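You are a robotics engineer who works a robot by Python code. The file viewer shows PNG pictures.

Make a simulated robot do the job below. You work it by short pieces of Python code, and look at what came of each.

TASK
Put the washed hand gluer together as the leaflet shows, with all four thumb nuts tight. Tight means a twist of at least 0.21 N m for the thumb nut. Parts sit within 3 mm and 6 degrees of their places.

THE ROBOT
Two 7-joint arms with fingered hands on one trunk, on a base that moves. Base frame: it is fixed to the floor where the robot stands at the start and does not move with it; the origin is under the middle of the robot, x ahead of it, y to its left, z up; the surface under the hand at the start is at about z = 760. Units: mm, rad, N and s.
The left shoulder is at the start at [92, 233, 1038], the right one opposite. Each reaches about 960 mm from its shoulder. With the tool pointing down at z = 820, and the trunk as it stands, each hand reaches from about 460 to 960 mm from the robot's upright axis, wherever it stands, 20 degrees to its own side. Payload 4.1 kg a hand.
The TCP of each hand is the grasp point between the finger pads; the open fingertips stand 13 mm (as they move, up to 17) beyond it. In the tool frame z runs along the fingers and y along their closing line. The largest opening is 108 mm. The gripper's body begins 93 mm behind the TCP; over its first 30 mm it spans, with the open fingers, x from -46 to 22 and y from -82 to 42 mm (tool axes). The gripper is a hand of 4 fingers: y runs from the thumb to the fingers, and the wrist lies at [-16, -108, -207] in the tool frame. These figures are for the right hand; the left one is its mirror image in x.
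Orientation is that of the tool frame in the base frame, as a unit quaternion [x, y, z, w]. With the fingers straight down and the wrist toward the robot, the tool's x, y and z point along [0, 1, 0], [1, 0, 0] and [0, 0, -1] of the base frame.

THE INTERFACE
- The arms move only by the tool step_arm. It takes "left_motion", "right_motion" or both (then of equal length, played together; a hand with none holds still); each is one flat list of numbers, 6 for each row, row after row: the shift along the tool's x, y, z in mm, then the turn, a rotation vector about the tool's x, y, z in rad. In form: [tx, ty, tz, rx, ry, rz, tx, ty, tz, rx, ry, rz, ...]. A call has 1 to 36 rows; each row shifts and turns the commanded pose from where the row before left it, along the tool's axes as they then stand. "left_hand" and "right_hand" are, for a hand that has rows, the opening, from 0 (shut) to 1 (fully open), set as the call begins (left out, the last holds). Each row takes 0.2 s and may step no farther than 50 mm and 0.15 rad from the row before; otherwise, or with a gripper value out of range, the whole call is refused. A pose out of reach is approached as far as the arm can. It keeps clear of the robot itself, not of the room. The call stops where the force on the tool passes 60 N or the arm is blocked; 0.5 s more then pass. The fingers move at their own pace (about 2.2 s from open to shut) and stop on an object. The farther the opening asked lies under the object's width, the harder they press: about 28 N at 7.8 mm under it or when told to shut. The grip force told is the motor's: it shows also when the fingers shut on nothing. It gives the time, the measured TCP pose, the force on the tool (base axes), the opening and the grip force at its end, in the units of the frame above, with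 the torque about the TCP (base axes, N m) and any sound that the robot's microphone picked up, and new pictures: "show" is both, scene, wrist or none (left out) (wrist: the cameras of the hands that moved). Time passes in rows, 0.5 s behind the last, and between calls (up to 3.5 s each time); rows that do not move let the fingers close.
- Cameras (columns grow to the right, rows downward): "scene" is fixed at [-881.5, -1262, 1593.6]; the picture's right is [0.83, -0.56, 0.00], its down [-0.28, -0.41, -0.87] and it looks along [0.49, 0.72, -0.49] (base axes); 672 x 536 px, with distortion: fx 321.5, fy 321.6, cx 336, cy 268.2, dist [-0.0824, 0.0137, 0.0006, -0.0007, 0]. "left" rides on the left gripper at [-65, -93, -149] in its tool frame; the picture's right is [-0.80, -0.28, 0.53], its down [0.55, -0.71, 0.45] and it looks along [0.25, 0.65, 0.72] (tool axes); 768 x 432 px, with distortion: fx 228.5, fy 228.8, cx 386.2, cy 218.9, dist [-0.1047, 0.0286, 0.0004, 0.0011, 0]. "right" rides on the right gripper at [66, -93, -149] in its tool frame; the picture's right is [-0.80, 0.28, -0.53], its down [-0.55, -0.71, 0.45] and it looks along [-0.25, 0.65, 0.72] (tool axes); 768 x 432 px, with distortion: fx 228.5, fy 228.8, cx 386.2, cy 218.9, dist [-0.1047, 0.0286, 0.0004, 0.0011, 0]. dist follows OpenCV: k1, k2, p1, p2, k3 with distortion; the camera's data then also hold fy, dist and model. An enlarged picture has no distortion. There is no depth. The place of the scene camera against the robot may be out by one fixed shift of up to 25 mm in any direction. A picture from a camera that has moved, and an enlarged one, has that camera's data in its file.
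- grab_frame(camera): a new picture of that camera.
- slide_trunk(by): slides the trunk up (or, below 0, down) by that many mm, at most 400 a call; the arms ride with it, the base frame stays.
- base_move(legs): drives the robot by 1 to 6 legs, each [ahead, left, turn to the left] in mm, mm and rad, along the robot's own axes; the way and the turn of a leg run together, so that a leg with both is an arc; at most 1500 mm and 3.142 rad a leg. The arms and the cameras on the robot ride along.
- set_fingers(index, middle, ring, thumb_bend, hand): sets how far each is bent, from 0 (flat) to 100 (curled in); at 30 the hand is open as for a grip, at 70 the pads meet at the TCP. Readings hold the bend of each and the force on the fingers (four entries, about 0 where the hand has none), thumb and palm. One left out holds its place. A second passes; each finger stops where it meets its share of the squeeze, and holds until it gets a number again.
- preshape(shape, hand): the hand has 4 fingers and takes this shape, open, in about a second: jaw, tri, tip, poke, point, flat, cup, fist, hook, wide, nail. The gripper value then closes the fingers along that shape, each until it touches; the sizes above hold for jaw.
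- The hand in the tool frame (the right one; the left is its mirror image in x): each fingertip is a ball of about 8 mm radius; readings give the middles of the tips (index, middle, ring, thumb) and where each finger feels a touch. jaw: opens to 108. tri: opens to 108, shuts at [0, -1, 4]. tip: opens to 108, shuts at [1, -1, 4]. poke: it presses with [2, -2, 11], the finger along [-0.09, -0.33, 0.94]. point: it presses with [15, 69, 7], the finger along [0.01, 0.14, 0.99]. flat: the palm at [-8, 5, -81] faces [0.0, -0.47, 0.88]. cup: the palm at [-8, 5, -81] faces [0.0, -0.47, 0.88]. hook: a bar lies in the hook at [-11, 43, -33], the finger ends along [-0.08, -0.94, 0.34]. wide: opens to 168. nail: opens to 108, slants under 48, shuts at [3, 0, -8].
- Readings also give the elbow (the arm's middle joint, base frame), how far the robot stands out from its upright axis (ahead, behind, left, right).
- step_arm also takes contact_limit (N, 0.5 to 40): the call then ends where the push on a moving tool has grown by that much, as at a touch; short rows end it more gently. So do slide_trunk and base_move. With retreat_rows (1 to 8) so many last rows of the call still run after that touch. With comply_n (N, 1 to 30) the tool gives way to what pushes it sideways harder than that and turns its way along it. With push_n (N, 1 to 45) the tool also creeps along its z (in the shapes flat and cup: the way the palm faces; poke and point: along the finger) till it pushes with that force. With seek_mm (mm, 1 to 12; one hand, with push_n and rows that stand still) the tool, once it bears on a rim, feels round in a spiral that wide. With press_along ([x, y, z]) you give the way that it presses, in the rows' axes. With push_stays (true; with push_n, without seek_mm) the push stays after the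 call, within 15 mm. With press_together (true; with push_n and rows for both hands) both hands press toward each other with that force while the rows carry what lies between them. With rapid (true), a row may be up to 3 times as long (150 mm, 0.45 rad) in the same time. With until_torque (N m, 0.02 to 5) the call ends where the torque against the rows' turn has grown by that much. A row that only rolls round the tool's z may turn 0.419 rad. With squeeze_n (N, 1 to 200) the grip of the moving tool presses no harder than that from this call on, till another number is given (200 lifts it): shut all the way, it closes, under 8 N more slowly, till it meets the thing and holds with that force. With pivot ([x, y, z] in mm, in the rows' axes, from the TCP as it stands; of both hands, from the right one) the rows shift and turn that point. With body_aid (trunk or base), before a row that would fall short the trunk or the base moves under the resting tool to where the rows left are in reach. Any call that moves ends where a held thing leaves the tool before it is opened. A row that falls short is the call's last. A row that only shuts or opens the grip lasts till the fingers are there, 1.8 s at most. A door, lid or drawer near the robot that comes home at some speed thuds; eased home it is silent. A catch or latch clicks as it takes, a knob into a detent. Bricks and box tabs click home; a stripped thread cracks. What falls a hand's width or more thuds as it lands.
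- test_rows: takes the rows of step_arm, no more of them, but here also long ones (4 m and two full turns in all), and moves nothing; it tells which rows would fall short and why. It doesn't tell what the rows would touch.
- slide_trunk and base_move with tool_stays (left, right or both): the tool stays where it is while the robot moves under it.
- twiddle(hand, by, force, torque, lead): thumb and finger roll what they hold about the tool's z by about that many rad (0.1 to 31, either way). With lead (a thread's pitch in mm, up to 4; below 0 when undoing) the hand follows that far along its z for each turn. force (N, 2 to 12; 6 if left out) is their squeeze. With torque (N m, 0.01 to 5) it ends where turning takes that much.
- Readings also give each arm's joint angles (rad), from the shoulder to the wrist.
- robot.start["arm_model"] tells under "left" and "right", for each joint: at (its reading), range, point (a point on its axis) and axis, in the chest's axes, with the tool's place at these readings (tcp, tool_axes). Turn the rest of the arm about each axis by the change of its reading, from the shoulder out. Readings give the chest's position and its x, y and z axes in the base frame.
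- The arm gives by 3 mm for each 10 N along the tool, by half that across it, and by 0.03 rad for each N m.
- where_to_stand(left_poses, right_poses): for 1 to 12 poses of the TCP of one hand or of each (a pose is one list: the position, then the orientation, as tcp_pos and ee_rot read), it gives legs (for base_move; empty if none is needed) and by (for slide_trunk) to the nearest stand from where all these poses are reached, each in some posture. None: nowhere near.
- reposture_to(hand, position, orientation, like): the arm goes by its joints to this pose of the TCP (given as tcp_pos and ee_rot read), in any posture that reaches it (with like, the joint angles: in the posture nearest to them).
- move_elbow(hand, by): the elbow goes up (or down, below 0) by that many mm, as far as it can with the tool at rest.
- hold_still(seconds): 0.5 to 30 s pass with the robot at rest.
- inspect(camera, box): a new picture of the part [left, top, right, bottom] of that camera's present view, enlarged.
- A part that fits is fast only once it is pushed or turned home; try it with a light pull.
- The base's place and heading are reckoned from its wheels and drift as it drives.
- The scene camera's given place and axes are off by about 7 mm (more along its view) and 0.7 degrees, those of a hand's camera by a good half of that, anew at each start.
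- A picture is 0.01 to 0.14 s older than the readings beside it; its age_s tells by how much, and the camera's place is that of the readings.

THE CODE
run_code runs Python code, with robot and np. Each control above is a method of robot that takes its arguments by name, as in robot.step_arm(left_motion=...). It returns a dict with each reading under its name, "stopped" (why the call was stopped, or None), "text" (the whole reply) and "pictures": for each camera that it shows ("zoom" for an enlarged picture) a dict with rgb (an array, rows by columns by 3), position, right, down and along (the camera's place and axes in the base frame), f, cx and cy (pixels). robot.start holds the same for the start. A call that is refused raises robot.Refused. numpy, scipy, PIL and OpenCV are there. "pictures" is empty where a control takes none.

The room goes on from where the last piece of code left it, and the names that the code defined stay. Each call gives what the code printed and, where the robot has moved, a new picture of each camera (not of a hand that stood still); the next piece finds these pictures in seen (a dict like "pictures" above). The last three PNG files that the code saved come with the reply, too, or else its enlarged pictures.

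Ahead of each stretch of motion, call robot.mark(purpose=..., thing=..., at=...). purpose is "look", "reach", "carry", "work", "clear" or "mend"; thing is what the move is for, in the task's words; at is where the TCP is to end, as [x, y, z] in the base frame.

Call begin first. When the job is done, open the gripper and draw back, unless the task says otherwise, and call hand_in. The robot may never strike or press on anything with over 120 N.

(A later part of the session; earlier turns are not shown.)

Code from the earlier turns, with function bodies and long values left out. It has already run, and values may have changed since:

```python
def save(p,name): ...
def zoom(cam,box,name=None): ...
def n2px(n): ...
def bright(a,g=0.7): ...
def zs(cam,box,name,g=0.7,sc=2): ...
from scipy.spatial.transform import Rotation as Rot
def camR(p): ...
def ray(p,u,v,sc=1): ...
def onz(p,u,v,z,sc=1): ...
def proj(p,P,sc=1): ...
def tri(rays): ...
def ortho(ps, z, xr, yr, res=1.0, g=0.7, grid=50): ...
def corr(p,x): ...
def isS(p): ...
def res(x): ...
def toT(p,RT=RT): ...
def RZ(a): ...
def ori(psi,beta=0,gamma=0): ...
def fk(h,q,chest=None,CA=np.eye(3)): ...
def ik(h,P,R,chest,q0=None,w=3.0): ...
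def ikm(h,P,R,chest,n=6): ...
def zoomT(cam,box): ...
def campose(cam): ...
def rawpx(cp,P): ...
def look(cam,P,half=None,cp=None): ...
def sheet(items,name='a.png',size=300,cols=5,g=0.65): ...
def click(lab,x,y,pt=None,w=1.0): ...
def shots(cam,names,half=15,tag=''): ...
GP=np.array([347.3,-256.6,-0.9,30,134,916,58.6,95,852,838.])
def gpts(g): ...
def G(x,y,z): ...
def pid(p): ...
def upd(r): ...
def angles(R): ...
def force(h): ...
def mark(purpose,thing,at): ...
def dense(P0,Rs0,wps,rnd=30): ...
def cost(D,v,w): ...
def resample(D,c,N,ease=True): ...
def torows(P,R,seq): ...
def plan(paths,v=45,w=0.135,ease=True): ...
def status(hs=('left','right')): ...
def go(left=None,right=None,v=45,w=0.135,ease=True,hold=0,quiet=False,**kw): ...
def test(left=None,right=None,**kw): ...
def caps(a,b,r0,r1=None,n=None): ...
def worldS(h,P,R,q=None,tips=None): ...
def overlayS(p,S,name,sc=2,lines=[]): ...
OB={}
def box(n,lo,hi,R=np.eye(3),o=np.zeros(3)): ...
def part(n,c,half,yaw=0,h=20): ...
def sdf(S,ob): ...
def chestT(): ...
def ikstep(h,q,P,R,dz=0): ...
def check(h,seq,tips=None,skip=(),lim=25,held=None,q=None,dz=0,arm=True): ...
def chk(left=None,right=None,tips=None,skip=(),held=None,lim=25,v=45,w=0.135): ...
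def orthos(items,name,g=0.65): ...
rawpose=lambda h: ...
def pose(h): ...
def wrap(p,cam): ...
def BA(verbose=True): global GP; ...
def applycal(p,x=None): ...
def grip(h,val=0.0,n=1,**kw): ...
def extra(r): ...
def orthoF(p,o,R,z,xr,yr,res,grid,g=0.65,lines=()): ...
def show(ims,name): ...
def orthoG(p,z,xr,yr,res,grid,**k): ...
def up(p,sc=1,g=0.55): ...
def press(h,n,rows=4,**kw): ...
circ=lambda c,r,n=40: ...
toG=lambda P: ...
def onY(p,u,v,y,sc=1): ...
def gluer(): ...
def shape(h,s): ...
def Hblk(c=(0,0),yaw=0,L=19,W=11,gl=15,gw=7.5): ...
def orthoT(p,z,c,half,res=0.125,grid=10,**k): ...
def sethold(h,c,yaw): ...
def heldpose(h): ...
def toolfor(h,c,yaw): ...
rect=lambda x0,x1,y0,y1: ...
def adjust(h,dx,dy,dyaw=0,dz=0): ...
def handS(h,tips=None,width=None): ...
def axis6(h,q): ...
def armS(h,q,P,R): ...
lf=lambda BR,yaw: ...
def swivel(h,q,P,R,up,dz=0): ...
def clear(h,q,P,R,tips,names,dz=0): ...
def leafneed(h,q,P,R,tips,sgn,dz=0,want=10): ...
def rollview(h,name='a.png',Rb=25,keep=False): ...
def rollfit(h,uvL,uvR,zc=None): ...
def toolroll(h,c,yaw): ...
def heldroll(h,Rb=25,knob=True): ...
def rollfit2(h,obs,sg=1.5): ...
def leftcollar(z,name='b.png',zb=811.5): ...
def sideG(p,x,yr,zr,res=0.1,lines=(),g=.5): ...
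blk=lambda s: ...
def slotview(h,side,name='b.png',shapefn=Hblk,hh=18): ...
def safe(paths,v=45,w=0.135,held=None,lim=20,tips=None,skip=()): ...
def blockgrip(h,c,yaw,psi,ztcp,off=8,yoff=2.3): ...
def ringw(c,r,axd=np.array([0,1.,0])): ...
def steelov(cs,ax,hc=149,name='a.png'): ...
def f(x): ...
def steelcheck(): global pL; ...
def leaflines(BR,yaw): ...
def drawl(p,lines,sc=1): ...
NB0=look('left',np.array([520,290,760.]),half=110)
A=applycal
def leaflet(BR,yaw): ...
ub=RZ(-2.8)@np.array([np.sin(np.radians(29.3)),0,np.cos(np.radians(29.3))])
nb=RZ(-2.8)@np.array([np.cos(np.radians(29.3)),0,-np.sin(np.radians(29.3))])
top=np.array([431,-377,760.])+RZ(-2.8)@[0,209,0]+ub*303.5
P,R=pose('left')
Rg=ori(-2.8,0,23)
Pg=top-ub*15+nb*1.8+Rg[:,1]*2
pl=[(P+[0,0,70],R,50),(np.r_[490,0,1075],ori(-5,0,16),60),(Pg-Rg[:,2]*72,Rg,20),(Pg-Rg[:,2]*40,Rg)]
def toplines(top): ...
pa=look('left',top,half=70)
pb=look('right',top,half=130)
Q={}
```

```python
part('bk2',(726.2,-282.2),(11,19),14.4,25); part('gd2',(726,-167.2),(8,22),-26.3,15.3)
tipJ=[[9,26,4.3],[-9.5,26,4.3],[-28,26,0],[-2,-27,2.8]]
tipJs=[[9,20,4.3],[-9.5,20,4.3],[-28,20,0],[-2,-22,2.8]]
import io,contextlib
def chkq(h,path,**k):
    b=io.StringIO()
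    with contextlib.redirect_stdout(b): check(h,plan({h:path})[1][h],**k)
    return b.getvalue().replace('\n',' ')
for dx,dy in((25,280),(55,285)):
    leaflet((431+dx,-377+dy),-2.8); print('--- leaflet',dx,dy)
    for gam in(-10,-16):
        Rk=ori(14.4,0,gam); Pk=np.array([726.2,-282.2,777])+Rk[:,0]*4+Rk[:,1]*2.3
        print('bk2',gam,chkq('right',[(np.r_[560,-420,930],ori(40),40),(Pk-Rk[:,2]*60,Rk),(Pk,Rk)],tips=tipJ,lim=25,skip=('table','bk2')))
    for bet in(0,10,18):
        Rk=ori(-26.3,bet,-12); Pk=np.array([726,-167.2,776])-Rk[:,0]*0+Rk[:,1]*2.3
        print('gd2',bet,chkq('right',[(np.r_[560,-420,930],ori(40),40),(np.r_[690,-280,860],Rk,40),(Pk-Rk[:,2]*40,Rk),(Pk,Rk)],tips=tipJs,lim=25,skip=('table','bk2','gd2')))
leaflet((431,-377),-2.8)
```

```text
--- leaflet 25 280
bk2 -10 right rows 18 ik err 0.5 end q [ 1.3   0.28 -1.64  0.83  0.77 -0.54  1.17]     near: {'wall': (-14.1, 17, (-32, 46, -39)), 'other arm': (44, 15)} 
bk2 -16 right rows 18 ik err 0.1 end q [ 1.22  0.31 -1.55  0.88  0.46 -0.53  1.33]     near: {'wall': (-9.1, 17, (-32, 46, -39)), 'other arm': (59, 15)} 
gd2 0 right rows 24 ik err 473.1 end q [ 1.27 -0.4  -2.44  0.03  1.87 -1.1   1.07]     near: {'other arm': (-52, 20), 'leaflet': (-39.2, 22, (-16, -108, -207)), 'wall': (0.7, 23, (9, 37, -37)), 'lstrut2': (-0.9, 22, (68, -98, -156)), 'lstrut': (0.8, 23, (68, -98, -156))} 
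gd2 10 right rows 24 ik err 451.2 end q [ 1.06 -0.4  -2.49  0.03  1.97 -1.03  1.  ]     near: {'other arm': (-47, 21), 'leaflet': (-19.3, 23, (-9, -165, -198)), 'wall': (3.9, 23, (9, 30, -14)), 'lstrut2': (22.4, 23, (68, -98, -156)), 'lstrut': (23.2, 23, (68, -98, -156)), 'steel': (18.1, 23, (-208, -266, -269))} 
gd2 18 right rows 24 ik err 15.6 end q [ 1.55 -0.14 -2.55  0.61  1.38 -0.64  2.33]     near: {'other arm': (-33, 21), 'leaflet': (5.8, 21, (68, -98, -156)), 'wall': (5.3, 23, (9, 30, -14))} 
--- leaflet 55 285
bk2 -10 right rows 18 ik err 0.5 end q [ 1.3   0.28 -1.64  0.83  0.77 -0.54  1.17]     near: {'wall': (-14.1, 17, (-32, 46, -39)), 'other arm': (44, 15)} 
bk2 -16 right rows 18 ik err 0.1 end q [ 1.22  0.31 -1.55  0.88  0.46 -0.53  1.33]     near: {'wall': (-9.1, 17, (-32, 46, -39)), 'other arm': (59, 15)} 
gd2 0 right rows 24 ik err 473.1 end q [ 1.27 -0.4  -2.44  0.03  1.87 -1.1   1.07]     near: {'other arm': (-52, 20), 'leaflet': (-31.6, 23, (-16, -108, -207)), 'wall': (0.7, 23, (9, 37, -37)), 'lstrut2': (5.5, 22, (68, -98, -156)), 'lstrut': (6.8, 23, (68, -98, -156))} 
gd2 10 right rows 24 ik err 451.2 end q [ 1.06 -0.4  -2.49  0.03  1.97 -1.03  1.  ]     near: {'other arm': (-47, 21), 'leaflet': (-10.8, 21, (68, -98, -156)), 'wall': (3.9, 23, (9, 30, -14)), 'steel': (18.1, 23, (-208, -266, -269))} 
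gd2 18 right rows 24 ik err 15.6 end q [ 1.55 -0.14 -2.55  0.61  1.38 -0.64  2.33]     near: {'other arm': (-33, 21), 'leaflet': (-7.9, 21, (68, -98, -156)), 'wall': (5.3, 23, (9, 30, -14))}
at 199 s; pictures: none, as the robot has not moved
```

```python
NB2=zoomT('left',[150,300,330,432]); NB3=look('right',np.array([600,350,860.]),half=220); NB4=look('scene',np.array([600,350,860.]),half=260)
ln=[[np.array([x,y,760.]) for x in np.linspace(300,768,30)] for y in (255,300,345)]
show([drawl(NB2,ln),drawl(NB0,ln)],'a.png'); show([drawl(NB3,ln),drawl(NB4,ln)],'b.png')
```

```text
at 199 s; pictures: a.png, b.png
```

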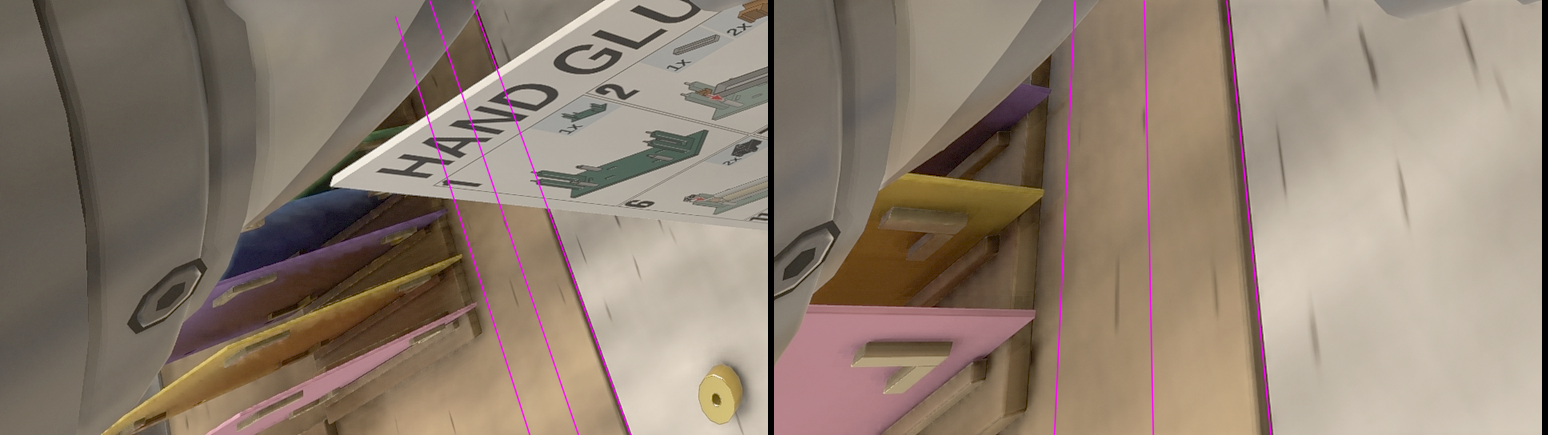

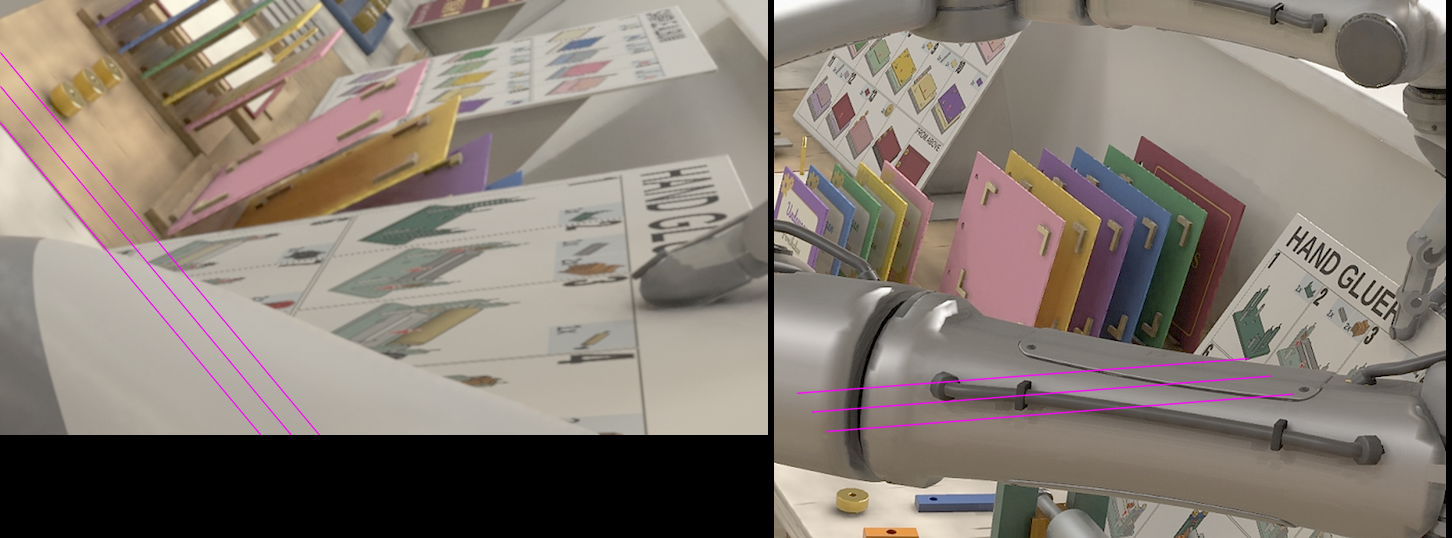

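```python
print('pink low',tri([ray(A(NB2),476,304),ray(A(NB0),1035-774,312),ray(A(NB3),168,232)]))
print('pink top',tri([ray(A(NB3),427,62),ray(A(NB4),1065-774,225)]))
print('yellow low',tri([ray(A(NB2),461,256),ray(A(NB0),1044-774,190)]))
print('mark',tri([ray(A(NB2),516,293),ray(A(NB0),1117-774,295)]))
W=zoomT('left',[270,40,400,170]); show([up(W,2)],'a.png')
```

```text
pink low (array([526.6 , 345.23, 768.3 ]), [0.36, 0.6, 0.52])
pink top (array([526.02, 282.79, 939.75]), [6.22, 6.22])
yellow low (array([562.87, 346.61, 766.89]), [0.11, 0.11])
mark (array([517.61, 316.58, 758.41]), [0.86, 0.86])
at 199 s; pictures: a.png
```

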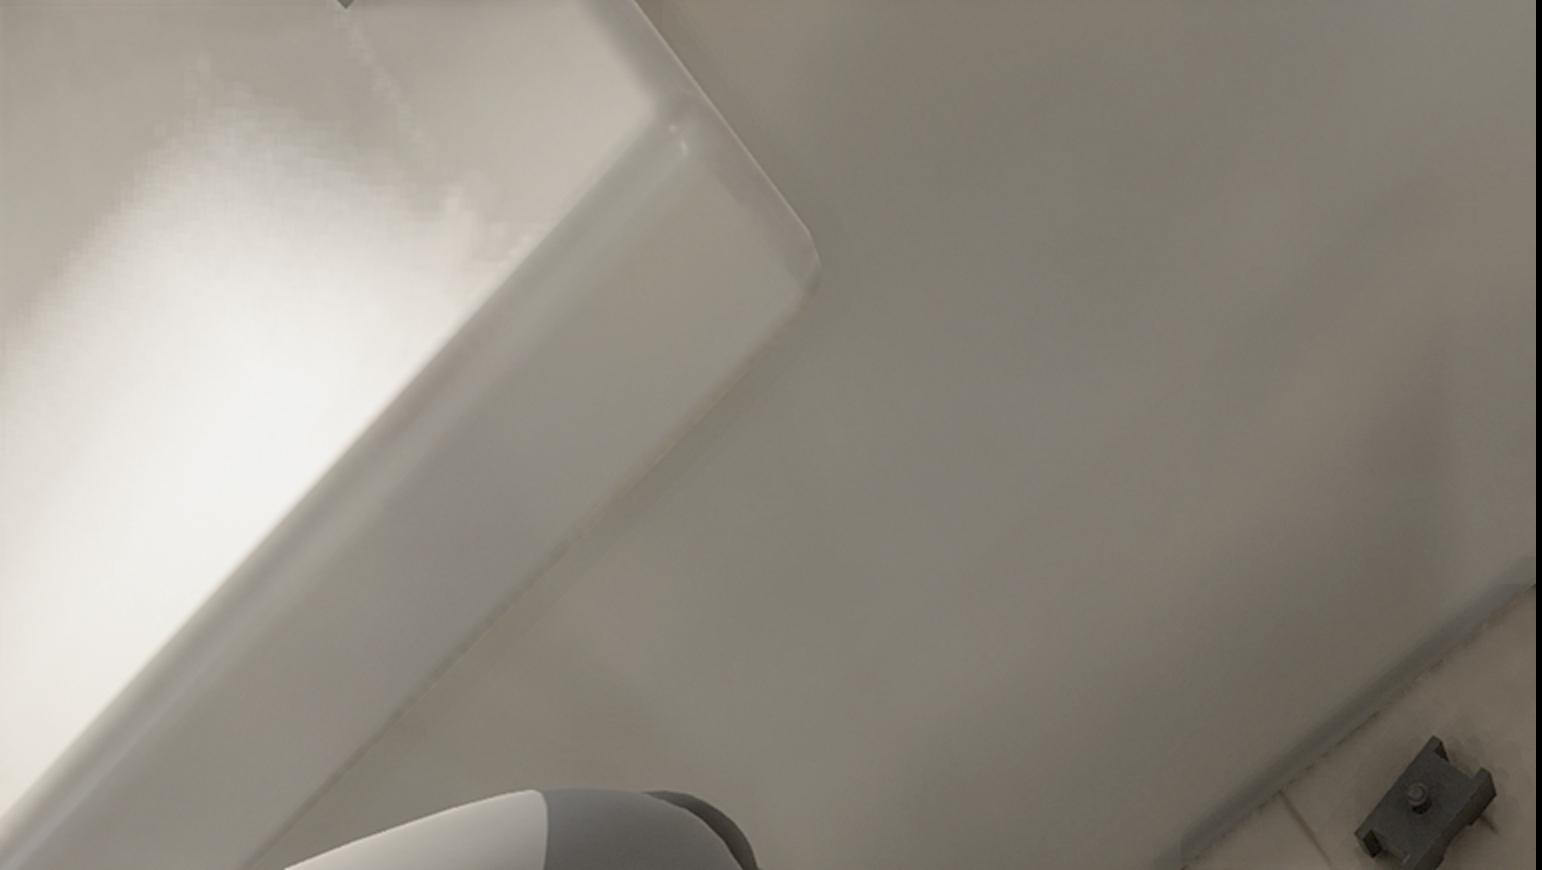

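```python
tops=[onY(A(NB4),u-774,v,345.5) for u,v in((1065,225),(1101,219),(1137,218),(1171,213),(1208,209),(1246,206))]; print(np.array(tops))
ln=[[np.array([526.6,345.2,768.3])*(1-t)+tops[0]*t for t in np.linspace(0,1,10)],[np.array([562.9,346.6,767])*(1-t)+tops[1]*t for t in np.linspace(0,1,10)]]
show([drawl(NB2,ln),drawl(NB3,ln)],'a.png')
```

```text
[[  81.48  345.5  1006.86]
 [ 112.15  345.5  1010.03]
 [ 143.61  345.5  1008.95]
 [ 172.93  345.5  1011.4 ]
 [ 205.19  345.5  1012.83]
 [ 238.66  345.5  1013.36]]
at 199 s; pictures: a.png
```

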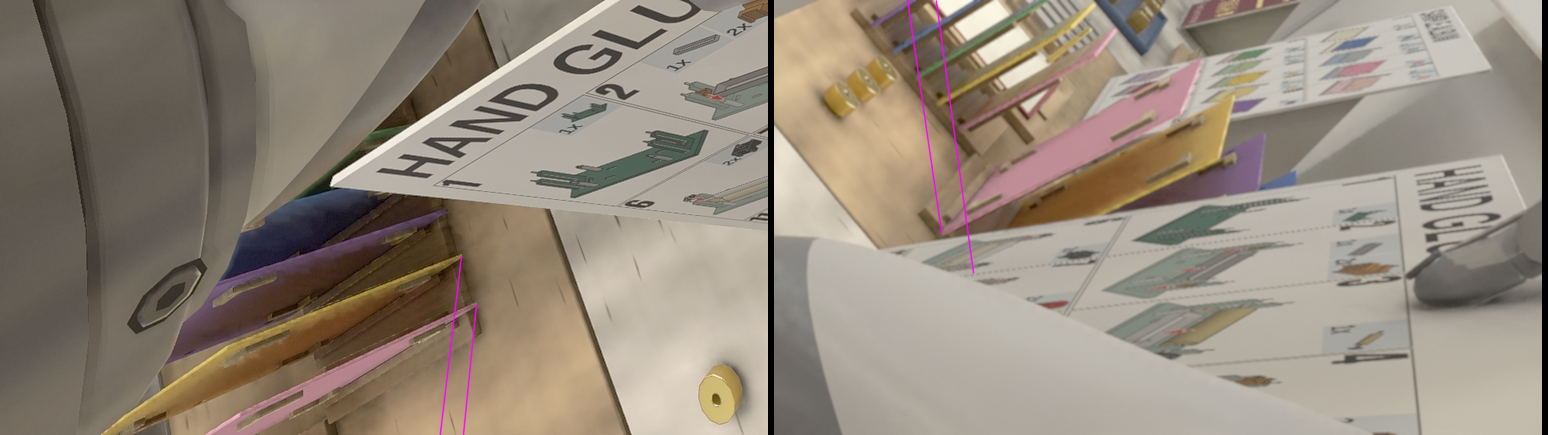

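```python
def onYT(p,u,v,Y):
    o,d=ray(p,u,v); return o+d*(Y-o[1])/d[1]
tops=[onYT(A(NB4),u-774,v,345.5) for u,v in((1065,225),(1101,219),(1137,218),(1171,213),(1208,209),(1246,206))]; print(np.array(tops))
ln=[[np.array([526.6,345.2,768.3])*(1-t)+tops[0]*t for t in np.linspace(0,1,10)],[np.array([562.9,346.6,767])*(1-t)+tops[1]*t for t in np.linspace(0,1,10)]]
show([drawl(NB2,ln),drawl(NB3,ln)],'a.png')
```

```text
[[553.2  345.5  911.18]
 [588.95 345.5  914.81]
 [625.61 345.5  913.49]
 [659.79 345.5  916.28]
 [697.4  345.5  917.88]
 [736.43 345.5  918.44]]
at 199 s; pictures: a.png
```

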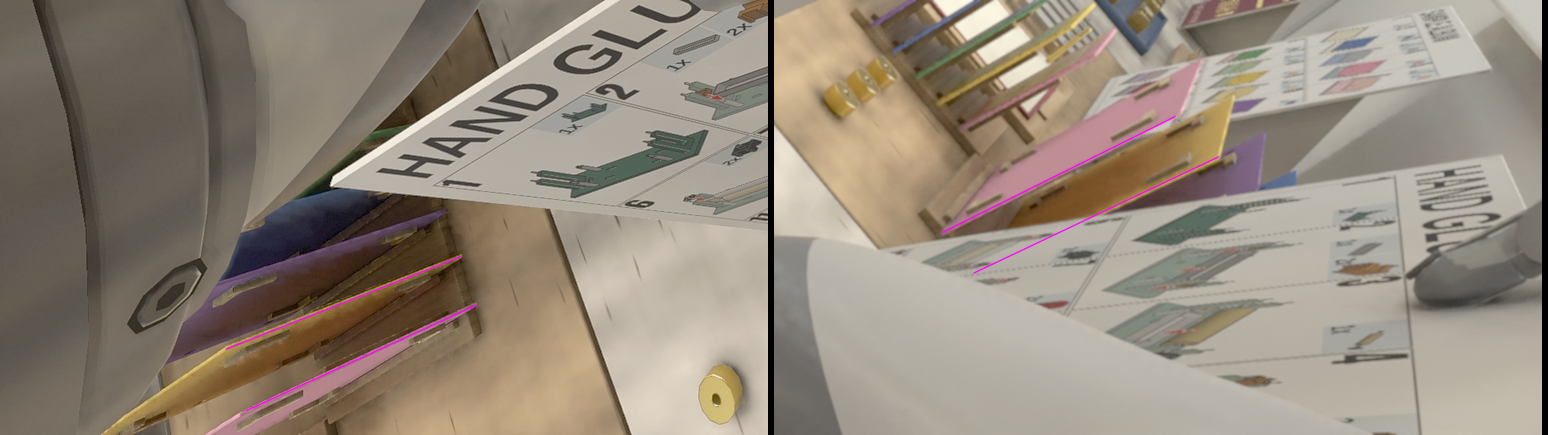

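```python
PG0,RG0=pose('left')
mark('work','leaflet stand',PG0+[38,190,0])
r=go(left=[(PG0+[26,25,0],RG0,20),(PG0+[38,110,0],RG0,40),(PG0+[38,190,0],RG0)],v=17)
P,R=pose('left'); d=P-PG0
LL=leaflines((431+d[0],-377+d[1]),-2.8)
pa=zoomT('left',[180,280,480,432]); pb=look('right',np.array([540,-190,850.]),half=220)
show([drawl(pa,LL),drawl(pb,LL)],'a.png')
```

```text
left P [ 620.48   17.29 1010.06] ang [-2.73 -0.45 23.33] F [0.55 0.77 0.6 ] M [-0.12  0.02  0.05] w 0.0 grip 28.0 ff [16.5, 6.6, 3.9, 0.0, 25.8, 0.0] [[-9.4, -0.1, 4.4], [10.2, -1.2, 3.1], [26.9, -1.1, -1.0], [-0.7, -3.1, 3.5]] 
   q [ 1.47  0.93 -1.24  1.27  1.52 -1.42  0.6 ] elbow [ 274.  155. 1220.] chest z 1162.9
at 203 s; pictures: scene, left, a.png
```

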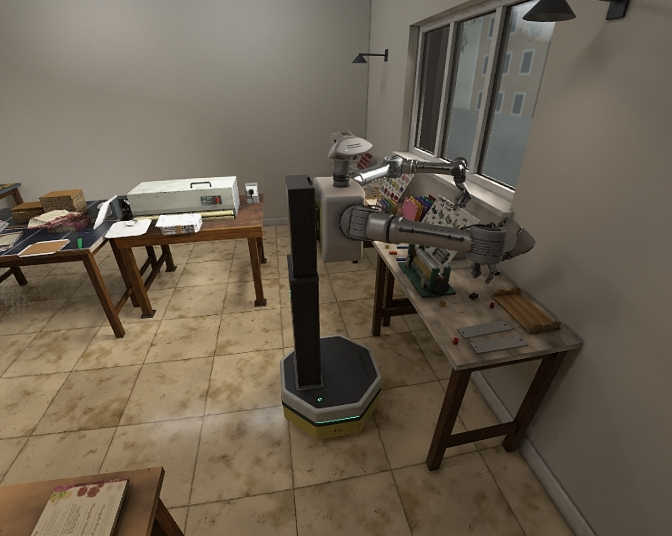

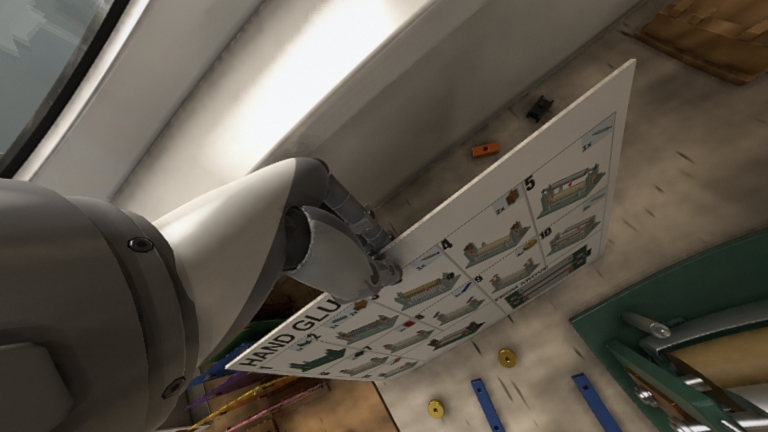

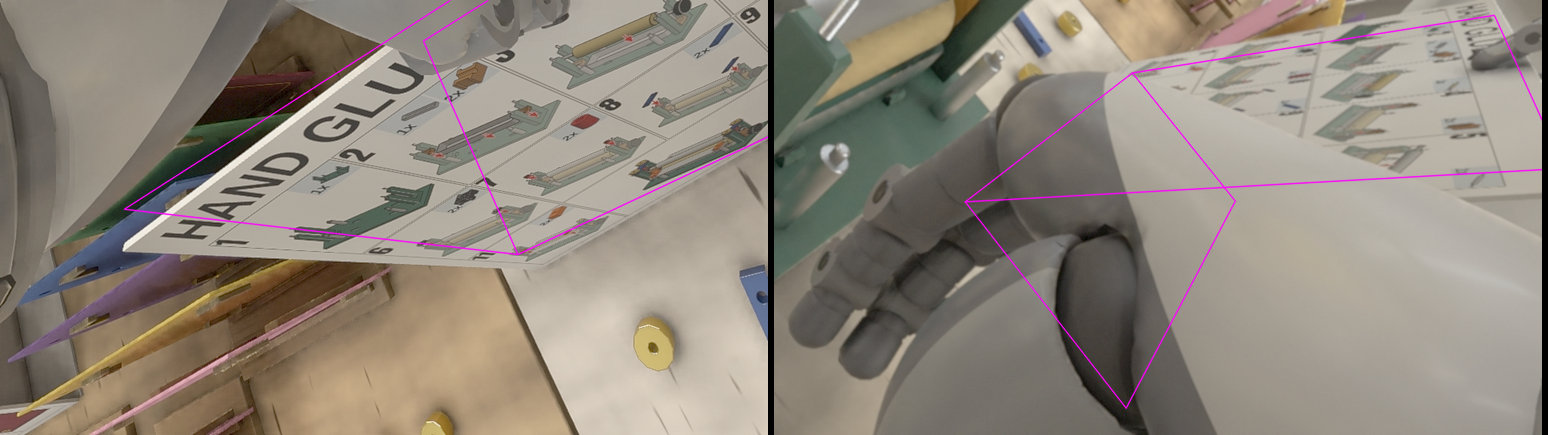

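```python
BLc=onz(A(pa),541,268,761); TLc=onz(A(pa),126,251,1024.7); print(BLc,TLc)
pc=zoomT('left',[560,30,700,290]); show([up(pc,2)],'a.png')
```

```text
[471.76 221.62 761.  ] [ 620.16  223.89 1024.7 ]
at 203 s; pictures: a.png
```

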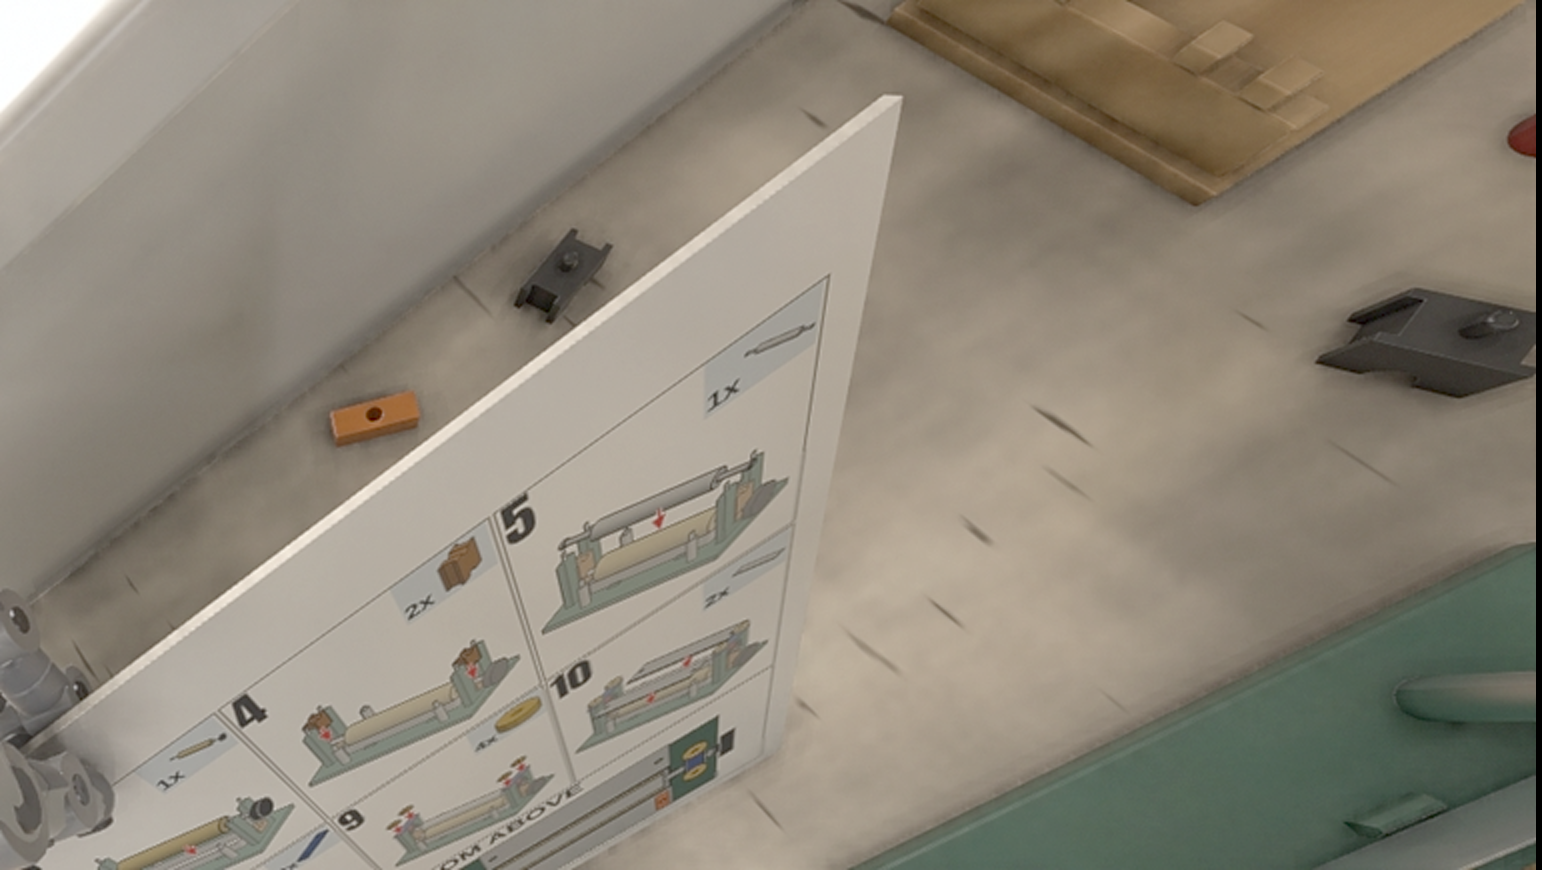

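```python
P,R=pose('left')
mark('work','leaflet stand',P+[0,99,0])
r=go(left=[(P+[0,99,0],R)],v=5,ease=False,contact_limit=6)
P,R=pose('left'); d=P-PG0
pa=zoomT('left',[180,280,480,432]); pc=zoomT('left',[560,30,700,290])
LL=leaflines((480,-97),1.5)
show([drawl(pa,LL),drawl(pc,LL)],'a.png')
```

```text
left P [ 621.59  115.25 1009.42] ang [-2.61 -0.45 23.29] F [ 0.83  0.34 -0.1 ] M [-0.08 -0.02  0.09] w 0.0 grip 28.2 ff [17.2, 5.7, 3.0, 0.1, 25.3, 0.0] [[-9.1, 0.2, 3.3], [11.5, -1.9, 2.8], [27.1, -2.3, -0.8], [-1.5, -3.4, 3.2]] 
   q [ 1.42  1.01 -1.22  1.14  1.55 -1.41  0.39] elbow [ 254.  181. 1217.] chest z 1166.2
at 207 s; pictures: scene, left, a.png
```

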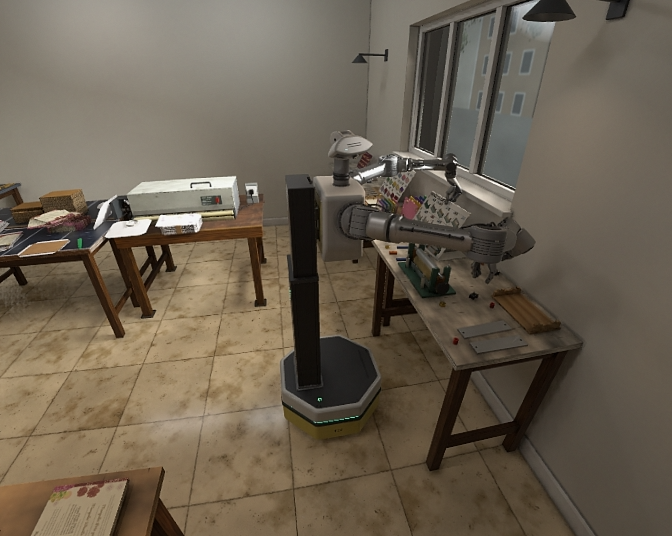

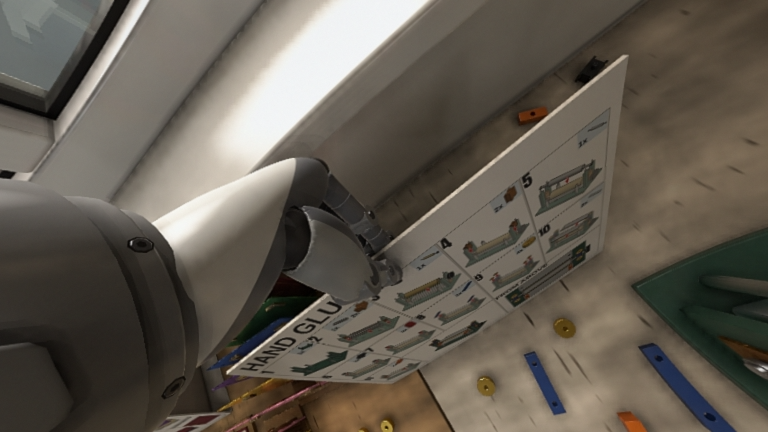

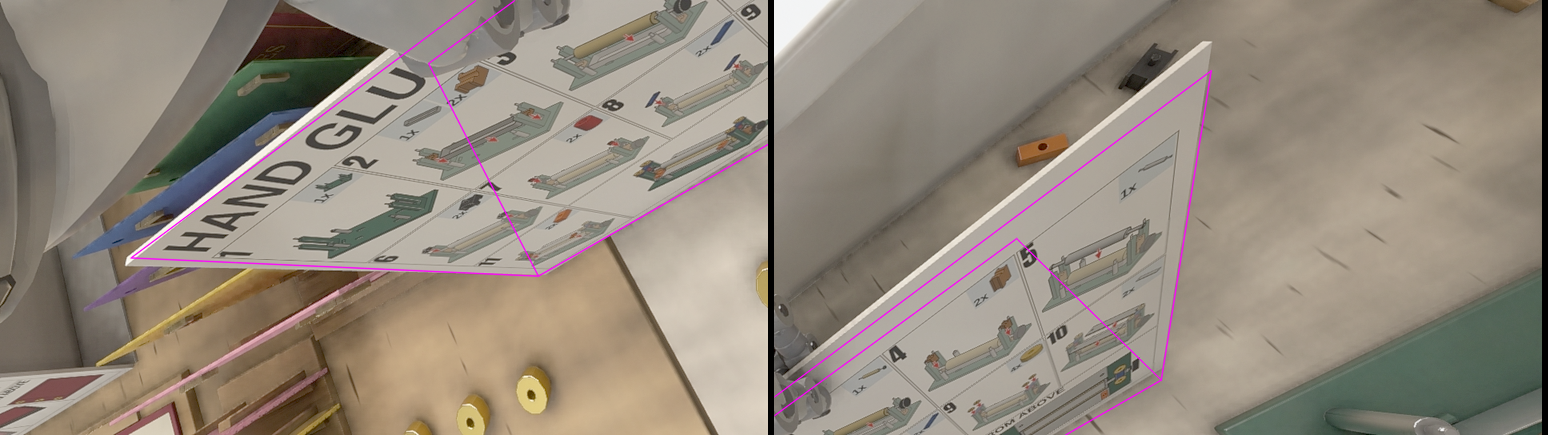

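```python
leaflet((482,-97),1.8)
mark('clear','leaflet stand',pose('left')[0])
r=grip('left',0.30)
P,R=pose('left')
pl=[(P-R[:,2]*62,R,25),(np.r_[480,100,1075],ori(-25,0,10),60),(np.r_[330,45,910],ori(-78))]
Pb,Rb_=blockgrip('right',(498,-452),25,115,776.5)
pr=[(Pb+[0,0,50],Rb_,10),(Pb+[0,0,32],Rb_)]
safe({'left':pl,'right':pr},lim=25)
```

```text
left P [ 621.47  115.05 1009.85] ang [-2.72 -0.3  23.31] F [-0.63 -0.04  0.3 ] M [0.02 0.01 0.  ] w 32.1 grip 0.1 ff [0.0, 0.0, 0.0, 0.0, 0.0, 0.1]  
   q [ 1.42  1.01 -1.22  1.14  1.55 -1.41  0.39] elbow [ 260.  183. 1218.] chest z 1166.2
   tips [[-9.0, 23.8, 4.4], [9.9, 24.2, 5.0], [28.1, 25.0, 0.0], [1.6, -24.6, 3.4]]
left rows 14 ik err 0.2 end q [ 0.87  1.64 -1.03  2.25  1.99 -0.8  -0.73] 
   near: {'leaflet': (10.2, 0, (2, -25, 5)), 'lstrut2': (-5.5, 0, (10, 24, 7)), 'sill': (11.4, 1, (33, 39, -55))}
right rows 14 ik err 0.1 end q [ 1.2   0.85 -1.29  1.42  2.11 -1.2  -1.4 ] 
   near: {'bk1': (13.5, 13, (-1, -28, 4))}
at 209 s; pictures: scene, left
```

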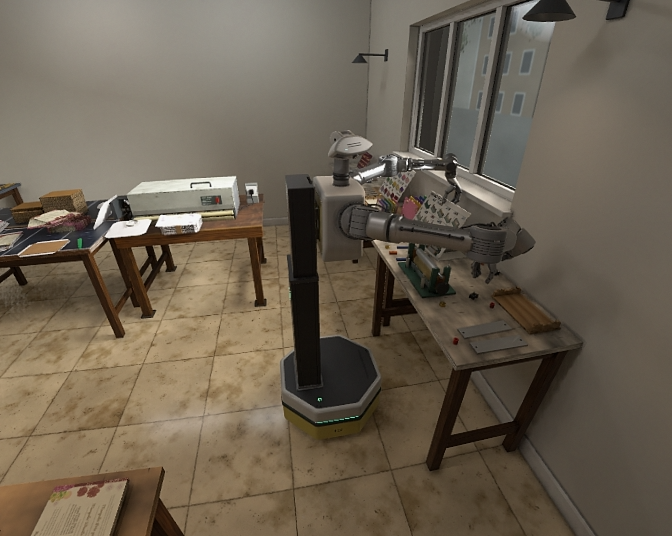

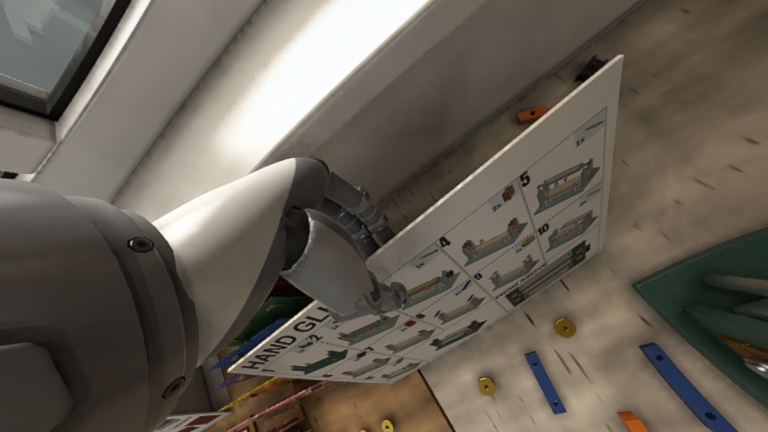

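```python
pl=[(P+[14,0,62],R,18),(np.r_[500,100,1078],ori(-22,0,12),60),(np.r_[330,45,910],ori(-78))]
safe({'left':pl,'right':pr},lim=25,skip=('lstrut2',))
mark('reach','black top block',Pb+[0,0,32])
go(left=pl,right=pr,right_hand=0.34)
p=look('right',np.array([498,-452,772.]),half=50)
show([orthoT(p,778,(498,-452),32,0.1,10,g=.45,lines=[Hblk((498,-452),25)]),up(p,1,.6)],'a.png')
```

```text
left rows 14 ik err 0.3 end q [ 0.87  1.64 -1.02  2.25  1.99 -0.8  -0.73] 
   near: {'leaflet': (11.0, 0, (-9, 24, 6)), 'sill': (18.0, 1, (33, 39, -55))}
right rows 14 ik err 0.1 end q [ 1.2   0.85 -1.29  1.42  2.11 -1.2  -1.4 ] 
   near: {'bk1': (13.5, 13, (-1, -28, 4))}
left P [329.75  44.98 908.67] ang [-77.84   0.28   0.24] F [0.6 0.9 0.1] M [ 0.01 -0.01 -0.01] w 32.1 grip 0.0 ff [0.1, 0.0, 0.0, 0.0, 0.1, 0.1]  
   q [ 0.89  1.65 -1.06  2.26  1.98 -0.77 -0.73] elbow [  43.  327. 1230.] chest z 1167.4
right P [ 490.38 -453.06  808.13] ang [115.11   0.3    0.32] F [0.68 0.18 0.2 ] M [ 0.02  0.01 -0.02] w 35.9 grip 0.0 ff [0.0, 0.0, 0.0, 0.0, 0.0, 0.1]  
   q [ 1.27  0.86 -1.41  1.42  2.18 -1.14 -1.42] elbow [ 277. -708. 1142.] chest z 1167.4
at 213 s; pictures: scene, right, left, a.png
```

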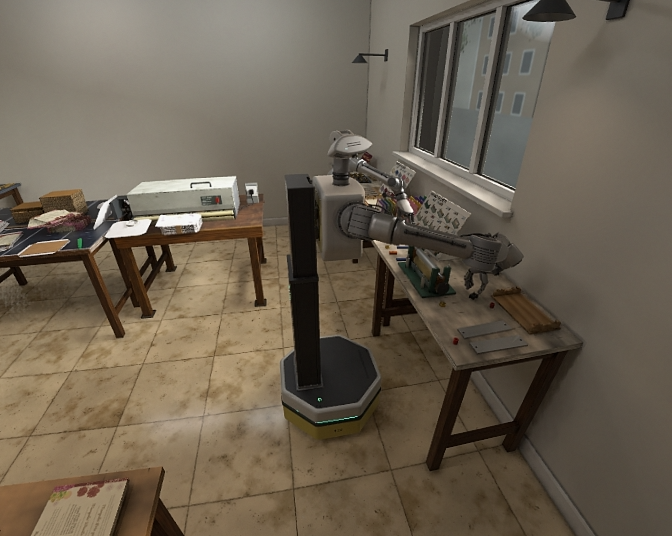

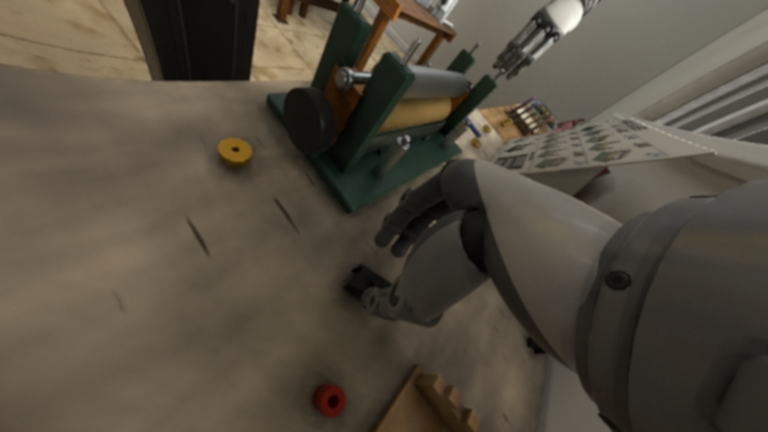

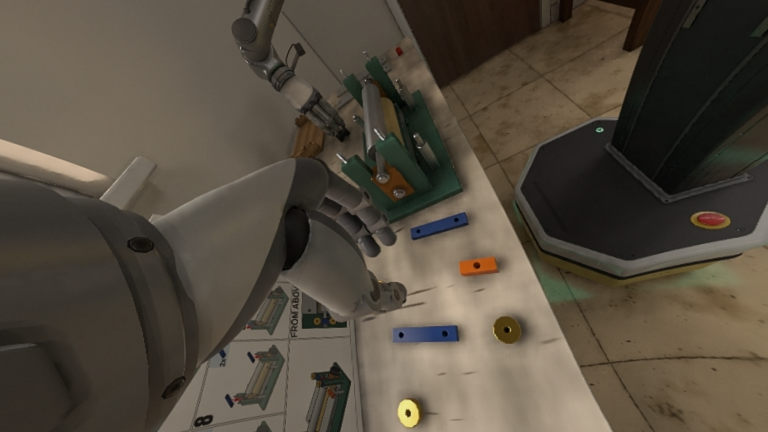

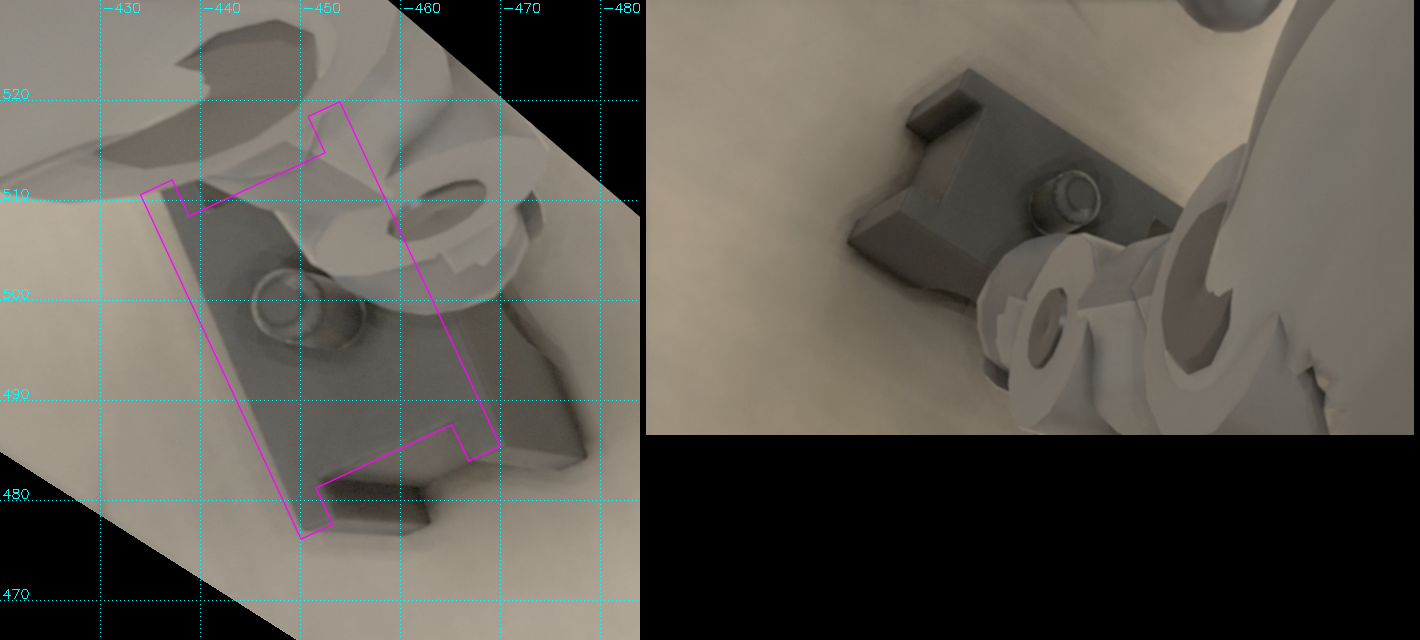

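```python
Pb,Rb_=blockgrip('right',(498.2,-452.9),22.8,112.8,777,off=9,yoff=2.0)
mark('reach','black top block',Pb)
go(right=[(Pb+[0,0,18],Rb_,5),(Pb,Rb_)],v=12)
r=grip('right',0.0,n=1,squeeze_n=16)
p=look('right',np.array([498,-452,772.]),half=50)
show([orthoT(p,778,(498,-452),32,0.1,10,g=.45,lines=[Hblk((498.2,-452.9),22.8)]),up(p,1,.6)],'a.png')
```

```text
right P [ 487.9  -453.96  777.  ] ang [112.9    0.1    0.11] F [-0.29 -0.34  0.  ] M [-0.02  0.02 -0.02] w 35.9 grip 0.1 ff [0.0, 0.0, 0.1, 0.1, 0.0, 0.1]  
   q [ 1.24  0.84 -1.44  1.4   2.18 -1.08 -1.43] elbow [ 271. -710. 1129.] chest z 1166.1
right P [ 488.07 -454.12  777.01] ang [112.89   0.08   0.12] F [-0.21 -1.06  1.1 ] M [-0.01 -0.02 -0.02] w 16.8 grip 16.9 ff [8.0, 1.5, 2.7, 0.0, 12.6, 0.0] [[9.5, 9.6, 4.8], [-10.6, 8.9, 4.0], [-27.4, 7.5, 0.1], [-0.9, -14.0, 2.3]] 
   q [ 1.24  0.84 -1.44  1.4   2.18 -1.08 -1.43] elbow [ 271. -710. 1129.] chest z 1166.1
   tips [[9.4, 14.8, 4.2], [-10.0, 15.1, 3.7], [-26.6, 13.0, -0.5], [-0.9, -18.9, 2.8]]
at 215 s; pictures: scene, right, a.png
```

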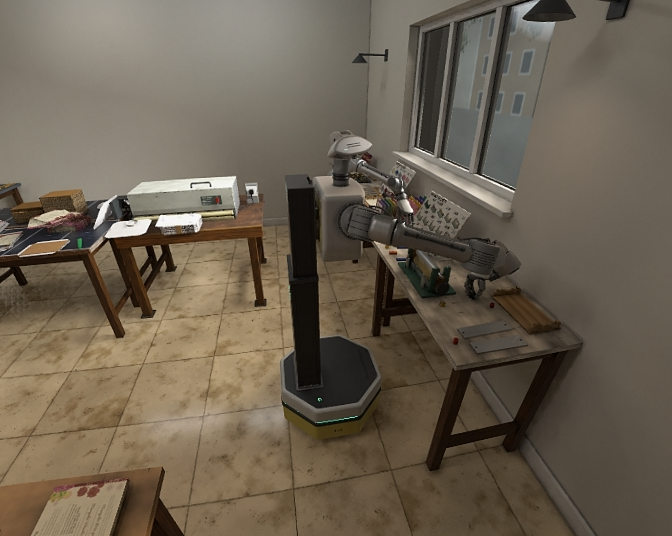

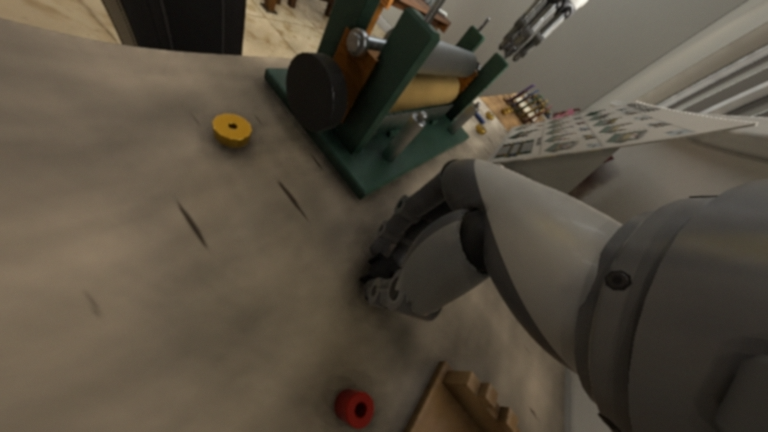

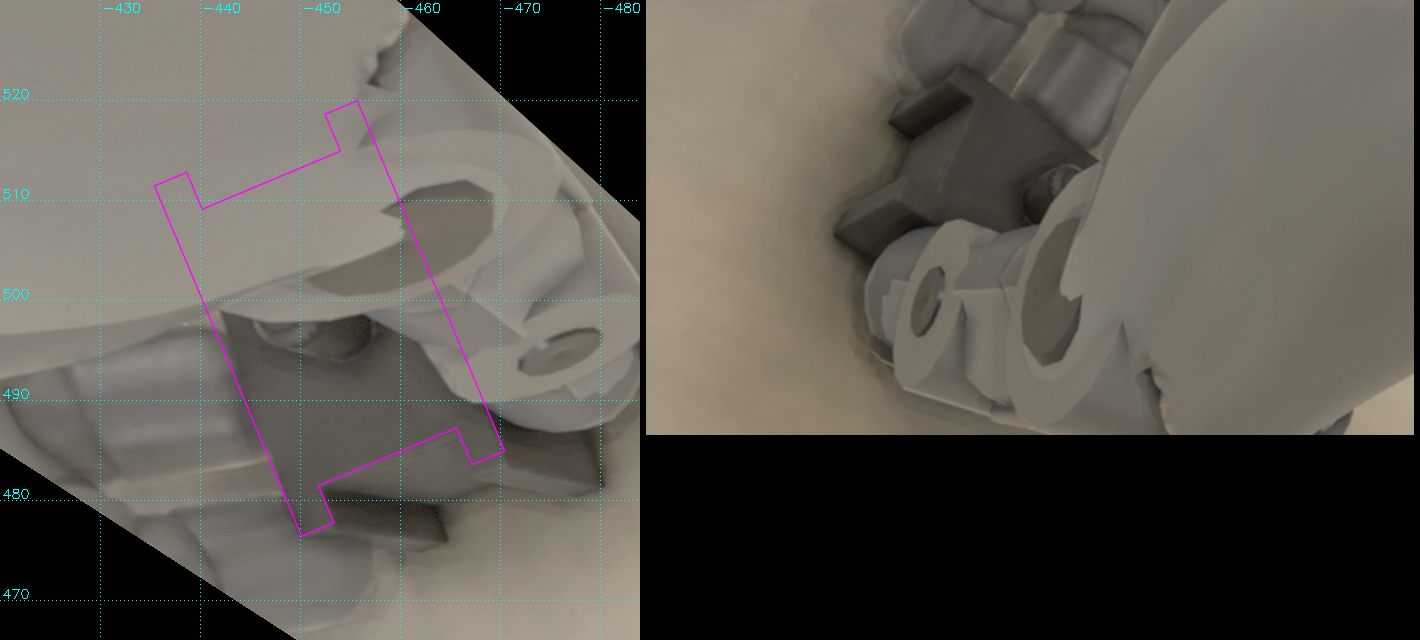

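```python
sethold('right',(498.0,-453.8,778),19.8); OB.pop('bk1',None)
Pt,Rt=toolfor('right',G(0,-135,941),GP[2]); print(Pt,angles(Rt))
P,R=pose('right')
path=[(P+[0,0,80],R,50),(np.r_[430,-430,965],Rt,40),(np.r_[Pt[0],Pt[1],962],Rt,15),(Pt,Rt)]
if safe({'right':path}):
    mark('carry','black top block',Pt)
    go(right=path)
    p=slotview('right',-1,hh=18)
```

```text
held at [-9.27 -3.57 -0.99]
[ 334.89 -389.41  940.01] [92.83  0.08  0.12]
right rows 9 ik err 0.4 end q [ 1.49  1.22 -1.53  2.32  1.8  -0.67 -0.36] 
   near: {'table': (17.9, 0, (9, 15, 6)), 'studFR': (14.8, 8, (9, 15, 6)), 'studBR': (19.5, 8, (-27, 13, 1))}
right P [ 335.53 -389.54  940.7 ] ang [92.76  0.11  0.05] F [-0.92 -0.38 -0.4 ] M [-0.    0.03  0.03] w 15.5 grip 15.5 ff [9.5, 3.1, 2.5, 0.1, 15.1, 0.1] [[9.2, 9.9, 4.8], [-9.3, 9.2, 3.7], [-27.2, 7.5, 0.4], [-1.2, -14.0, 3.2]] 
   q [ 1.58  1.21 -1.63  2.32  1.81 -0.61 -0.36] elbow [ 206. -785. 1272.] chest z 1167.6
held in G [   0.63 -135.14  941.68] yaw -0.07 tilt [ 0.04 -0.07]
at 218 s; pictures: scene, right, b.png
```

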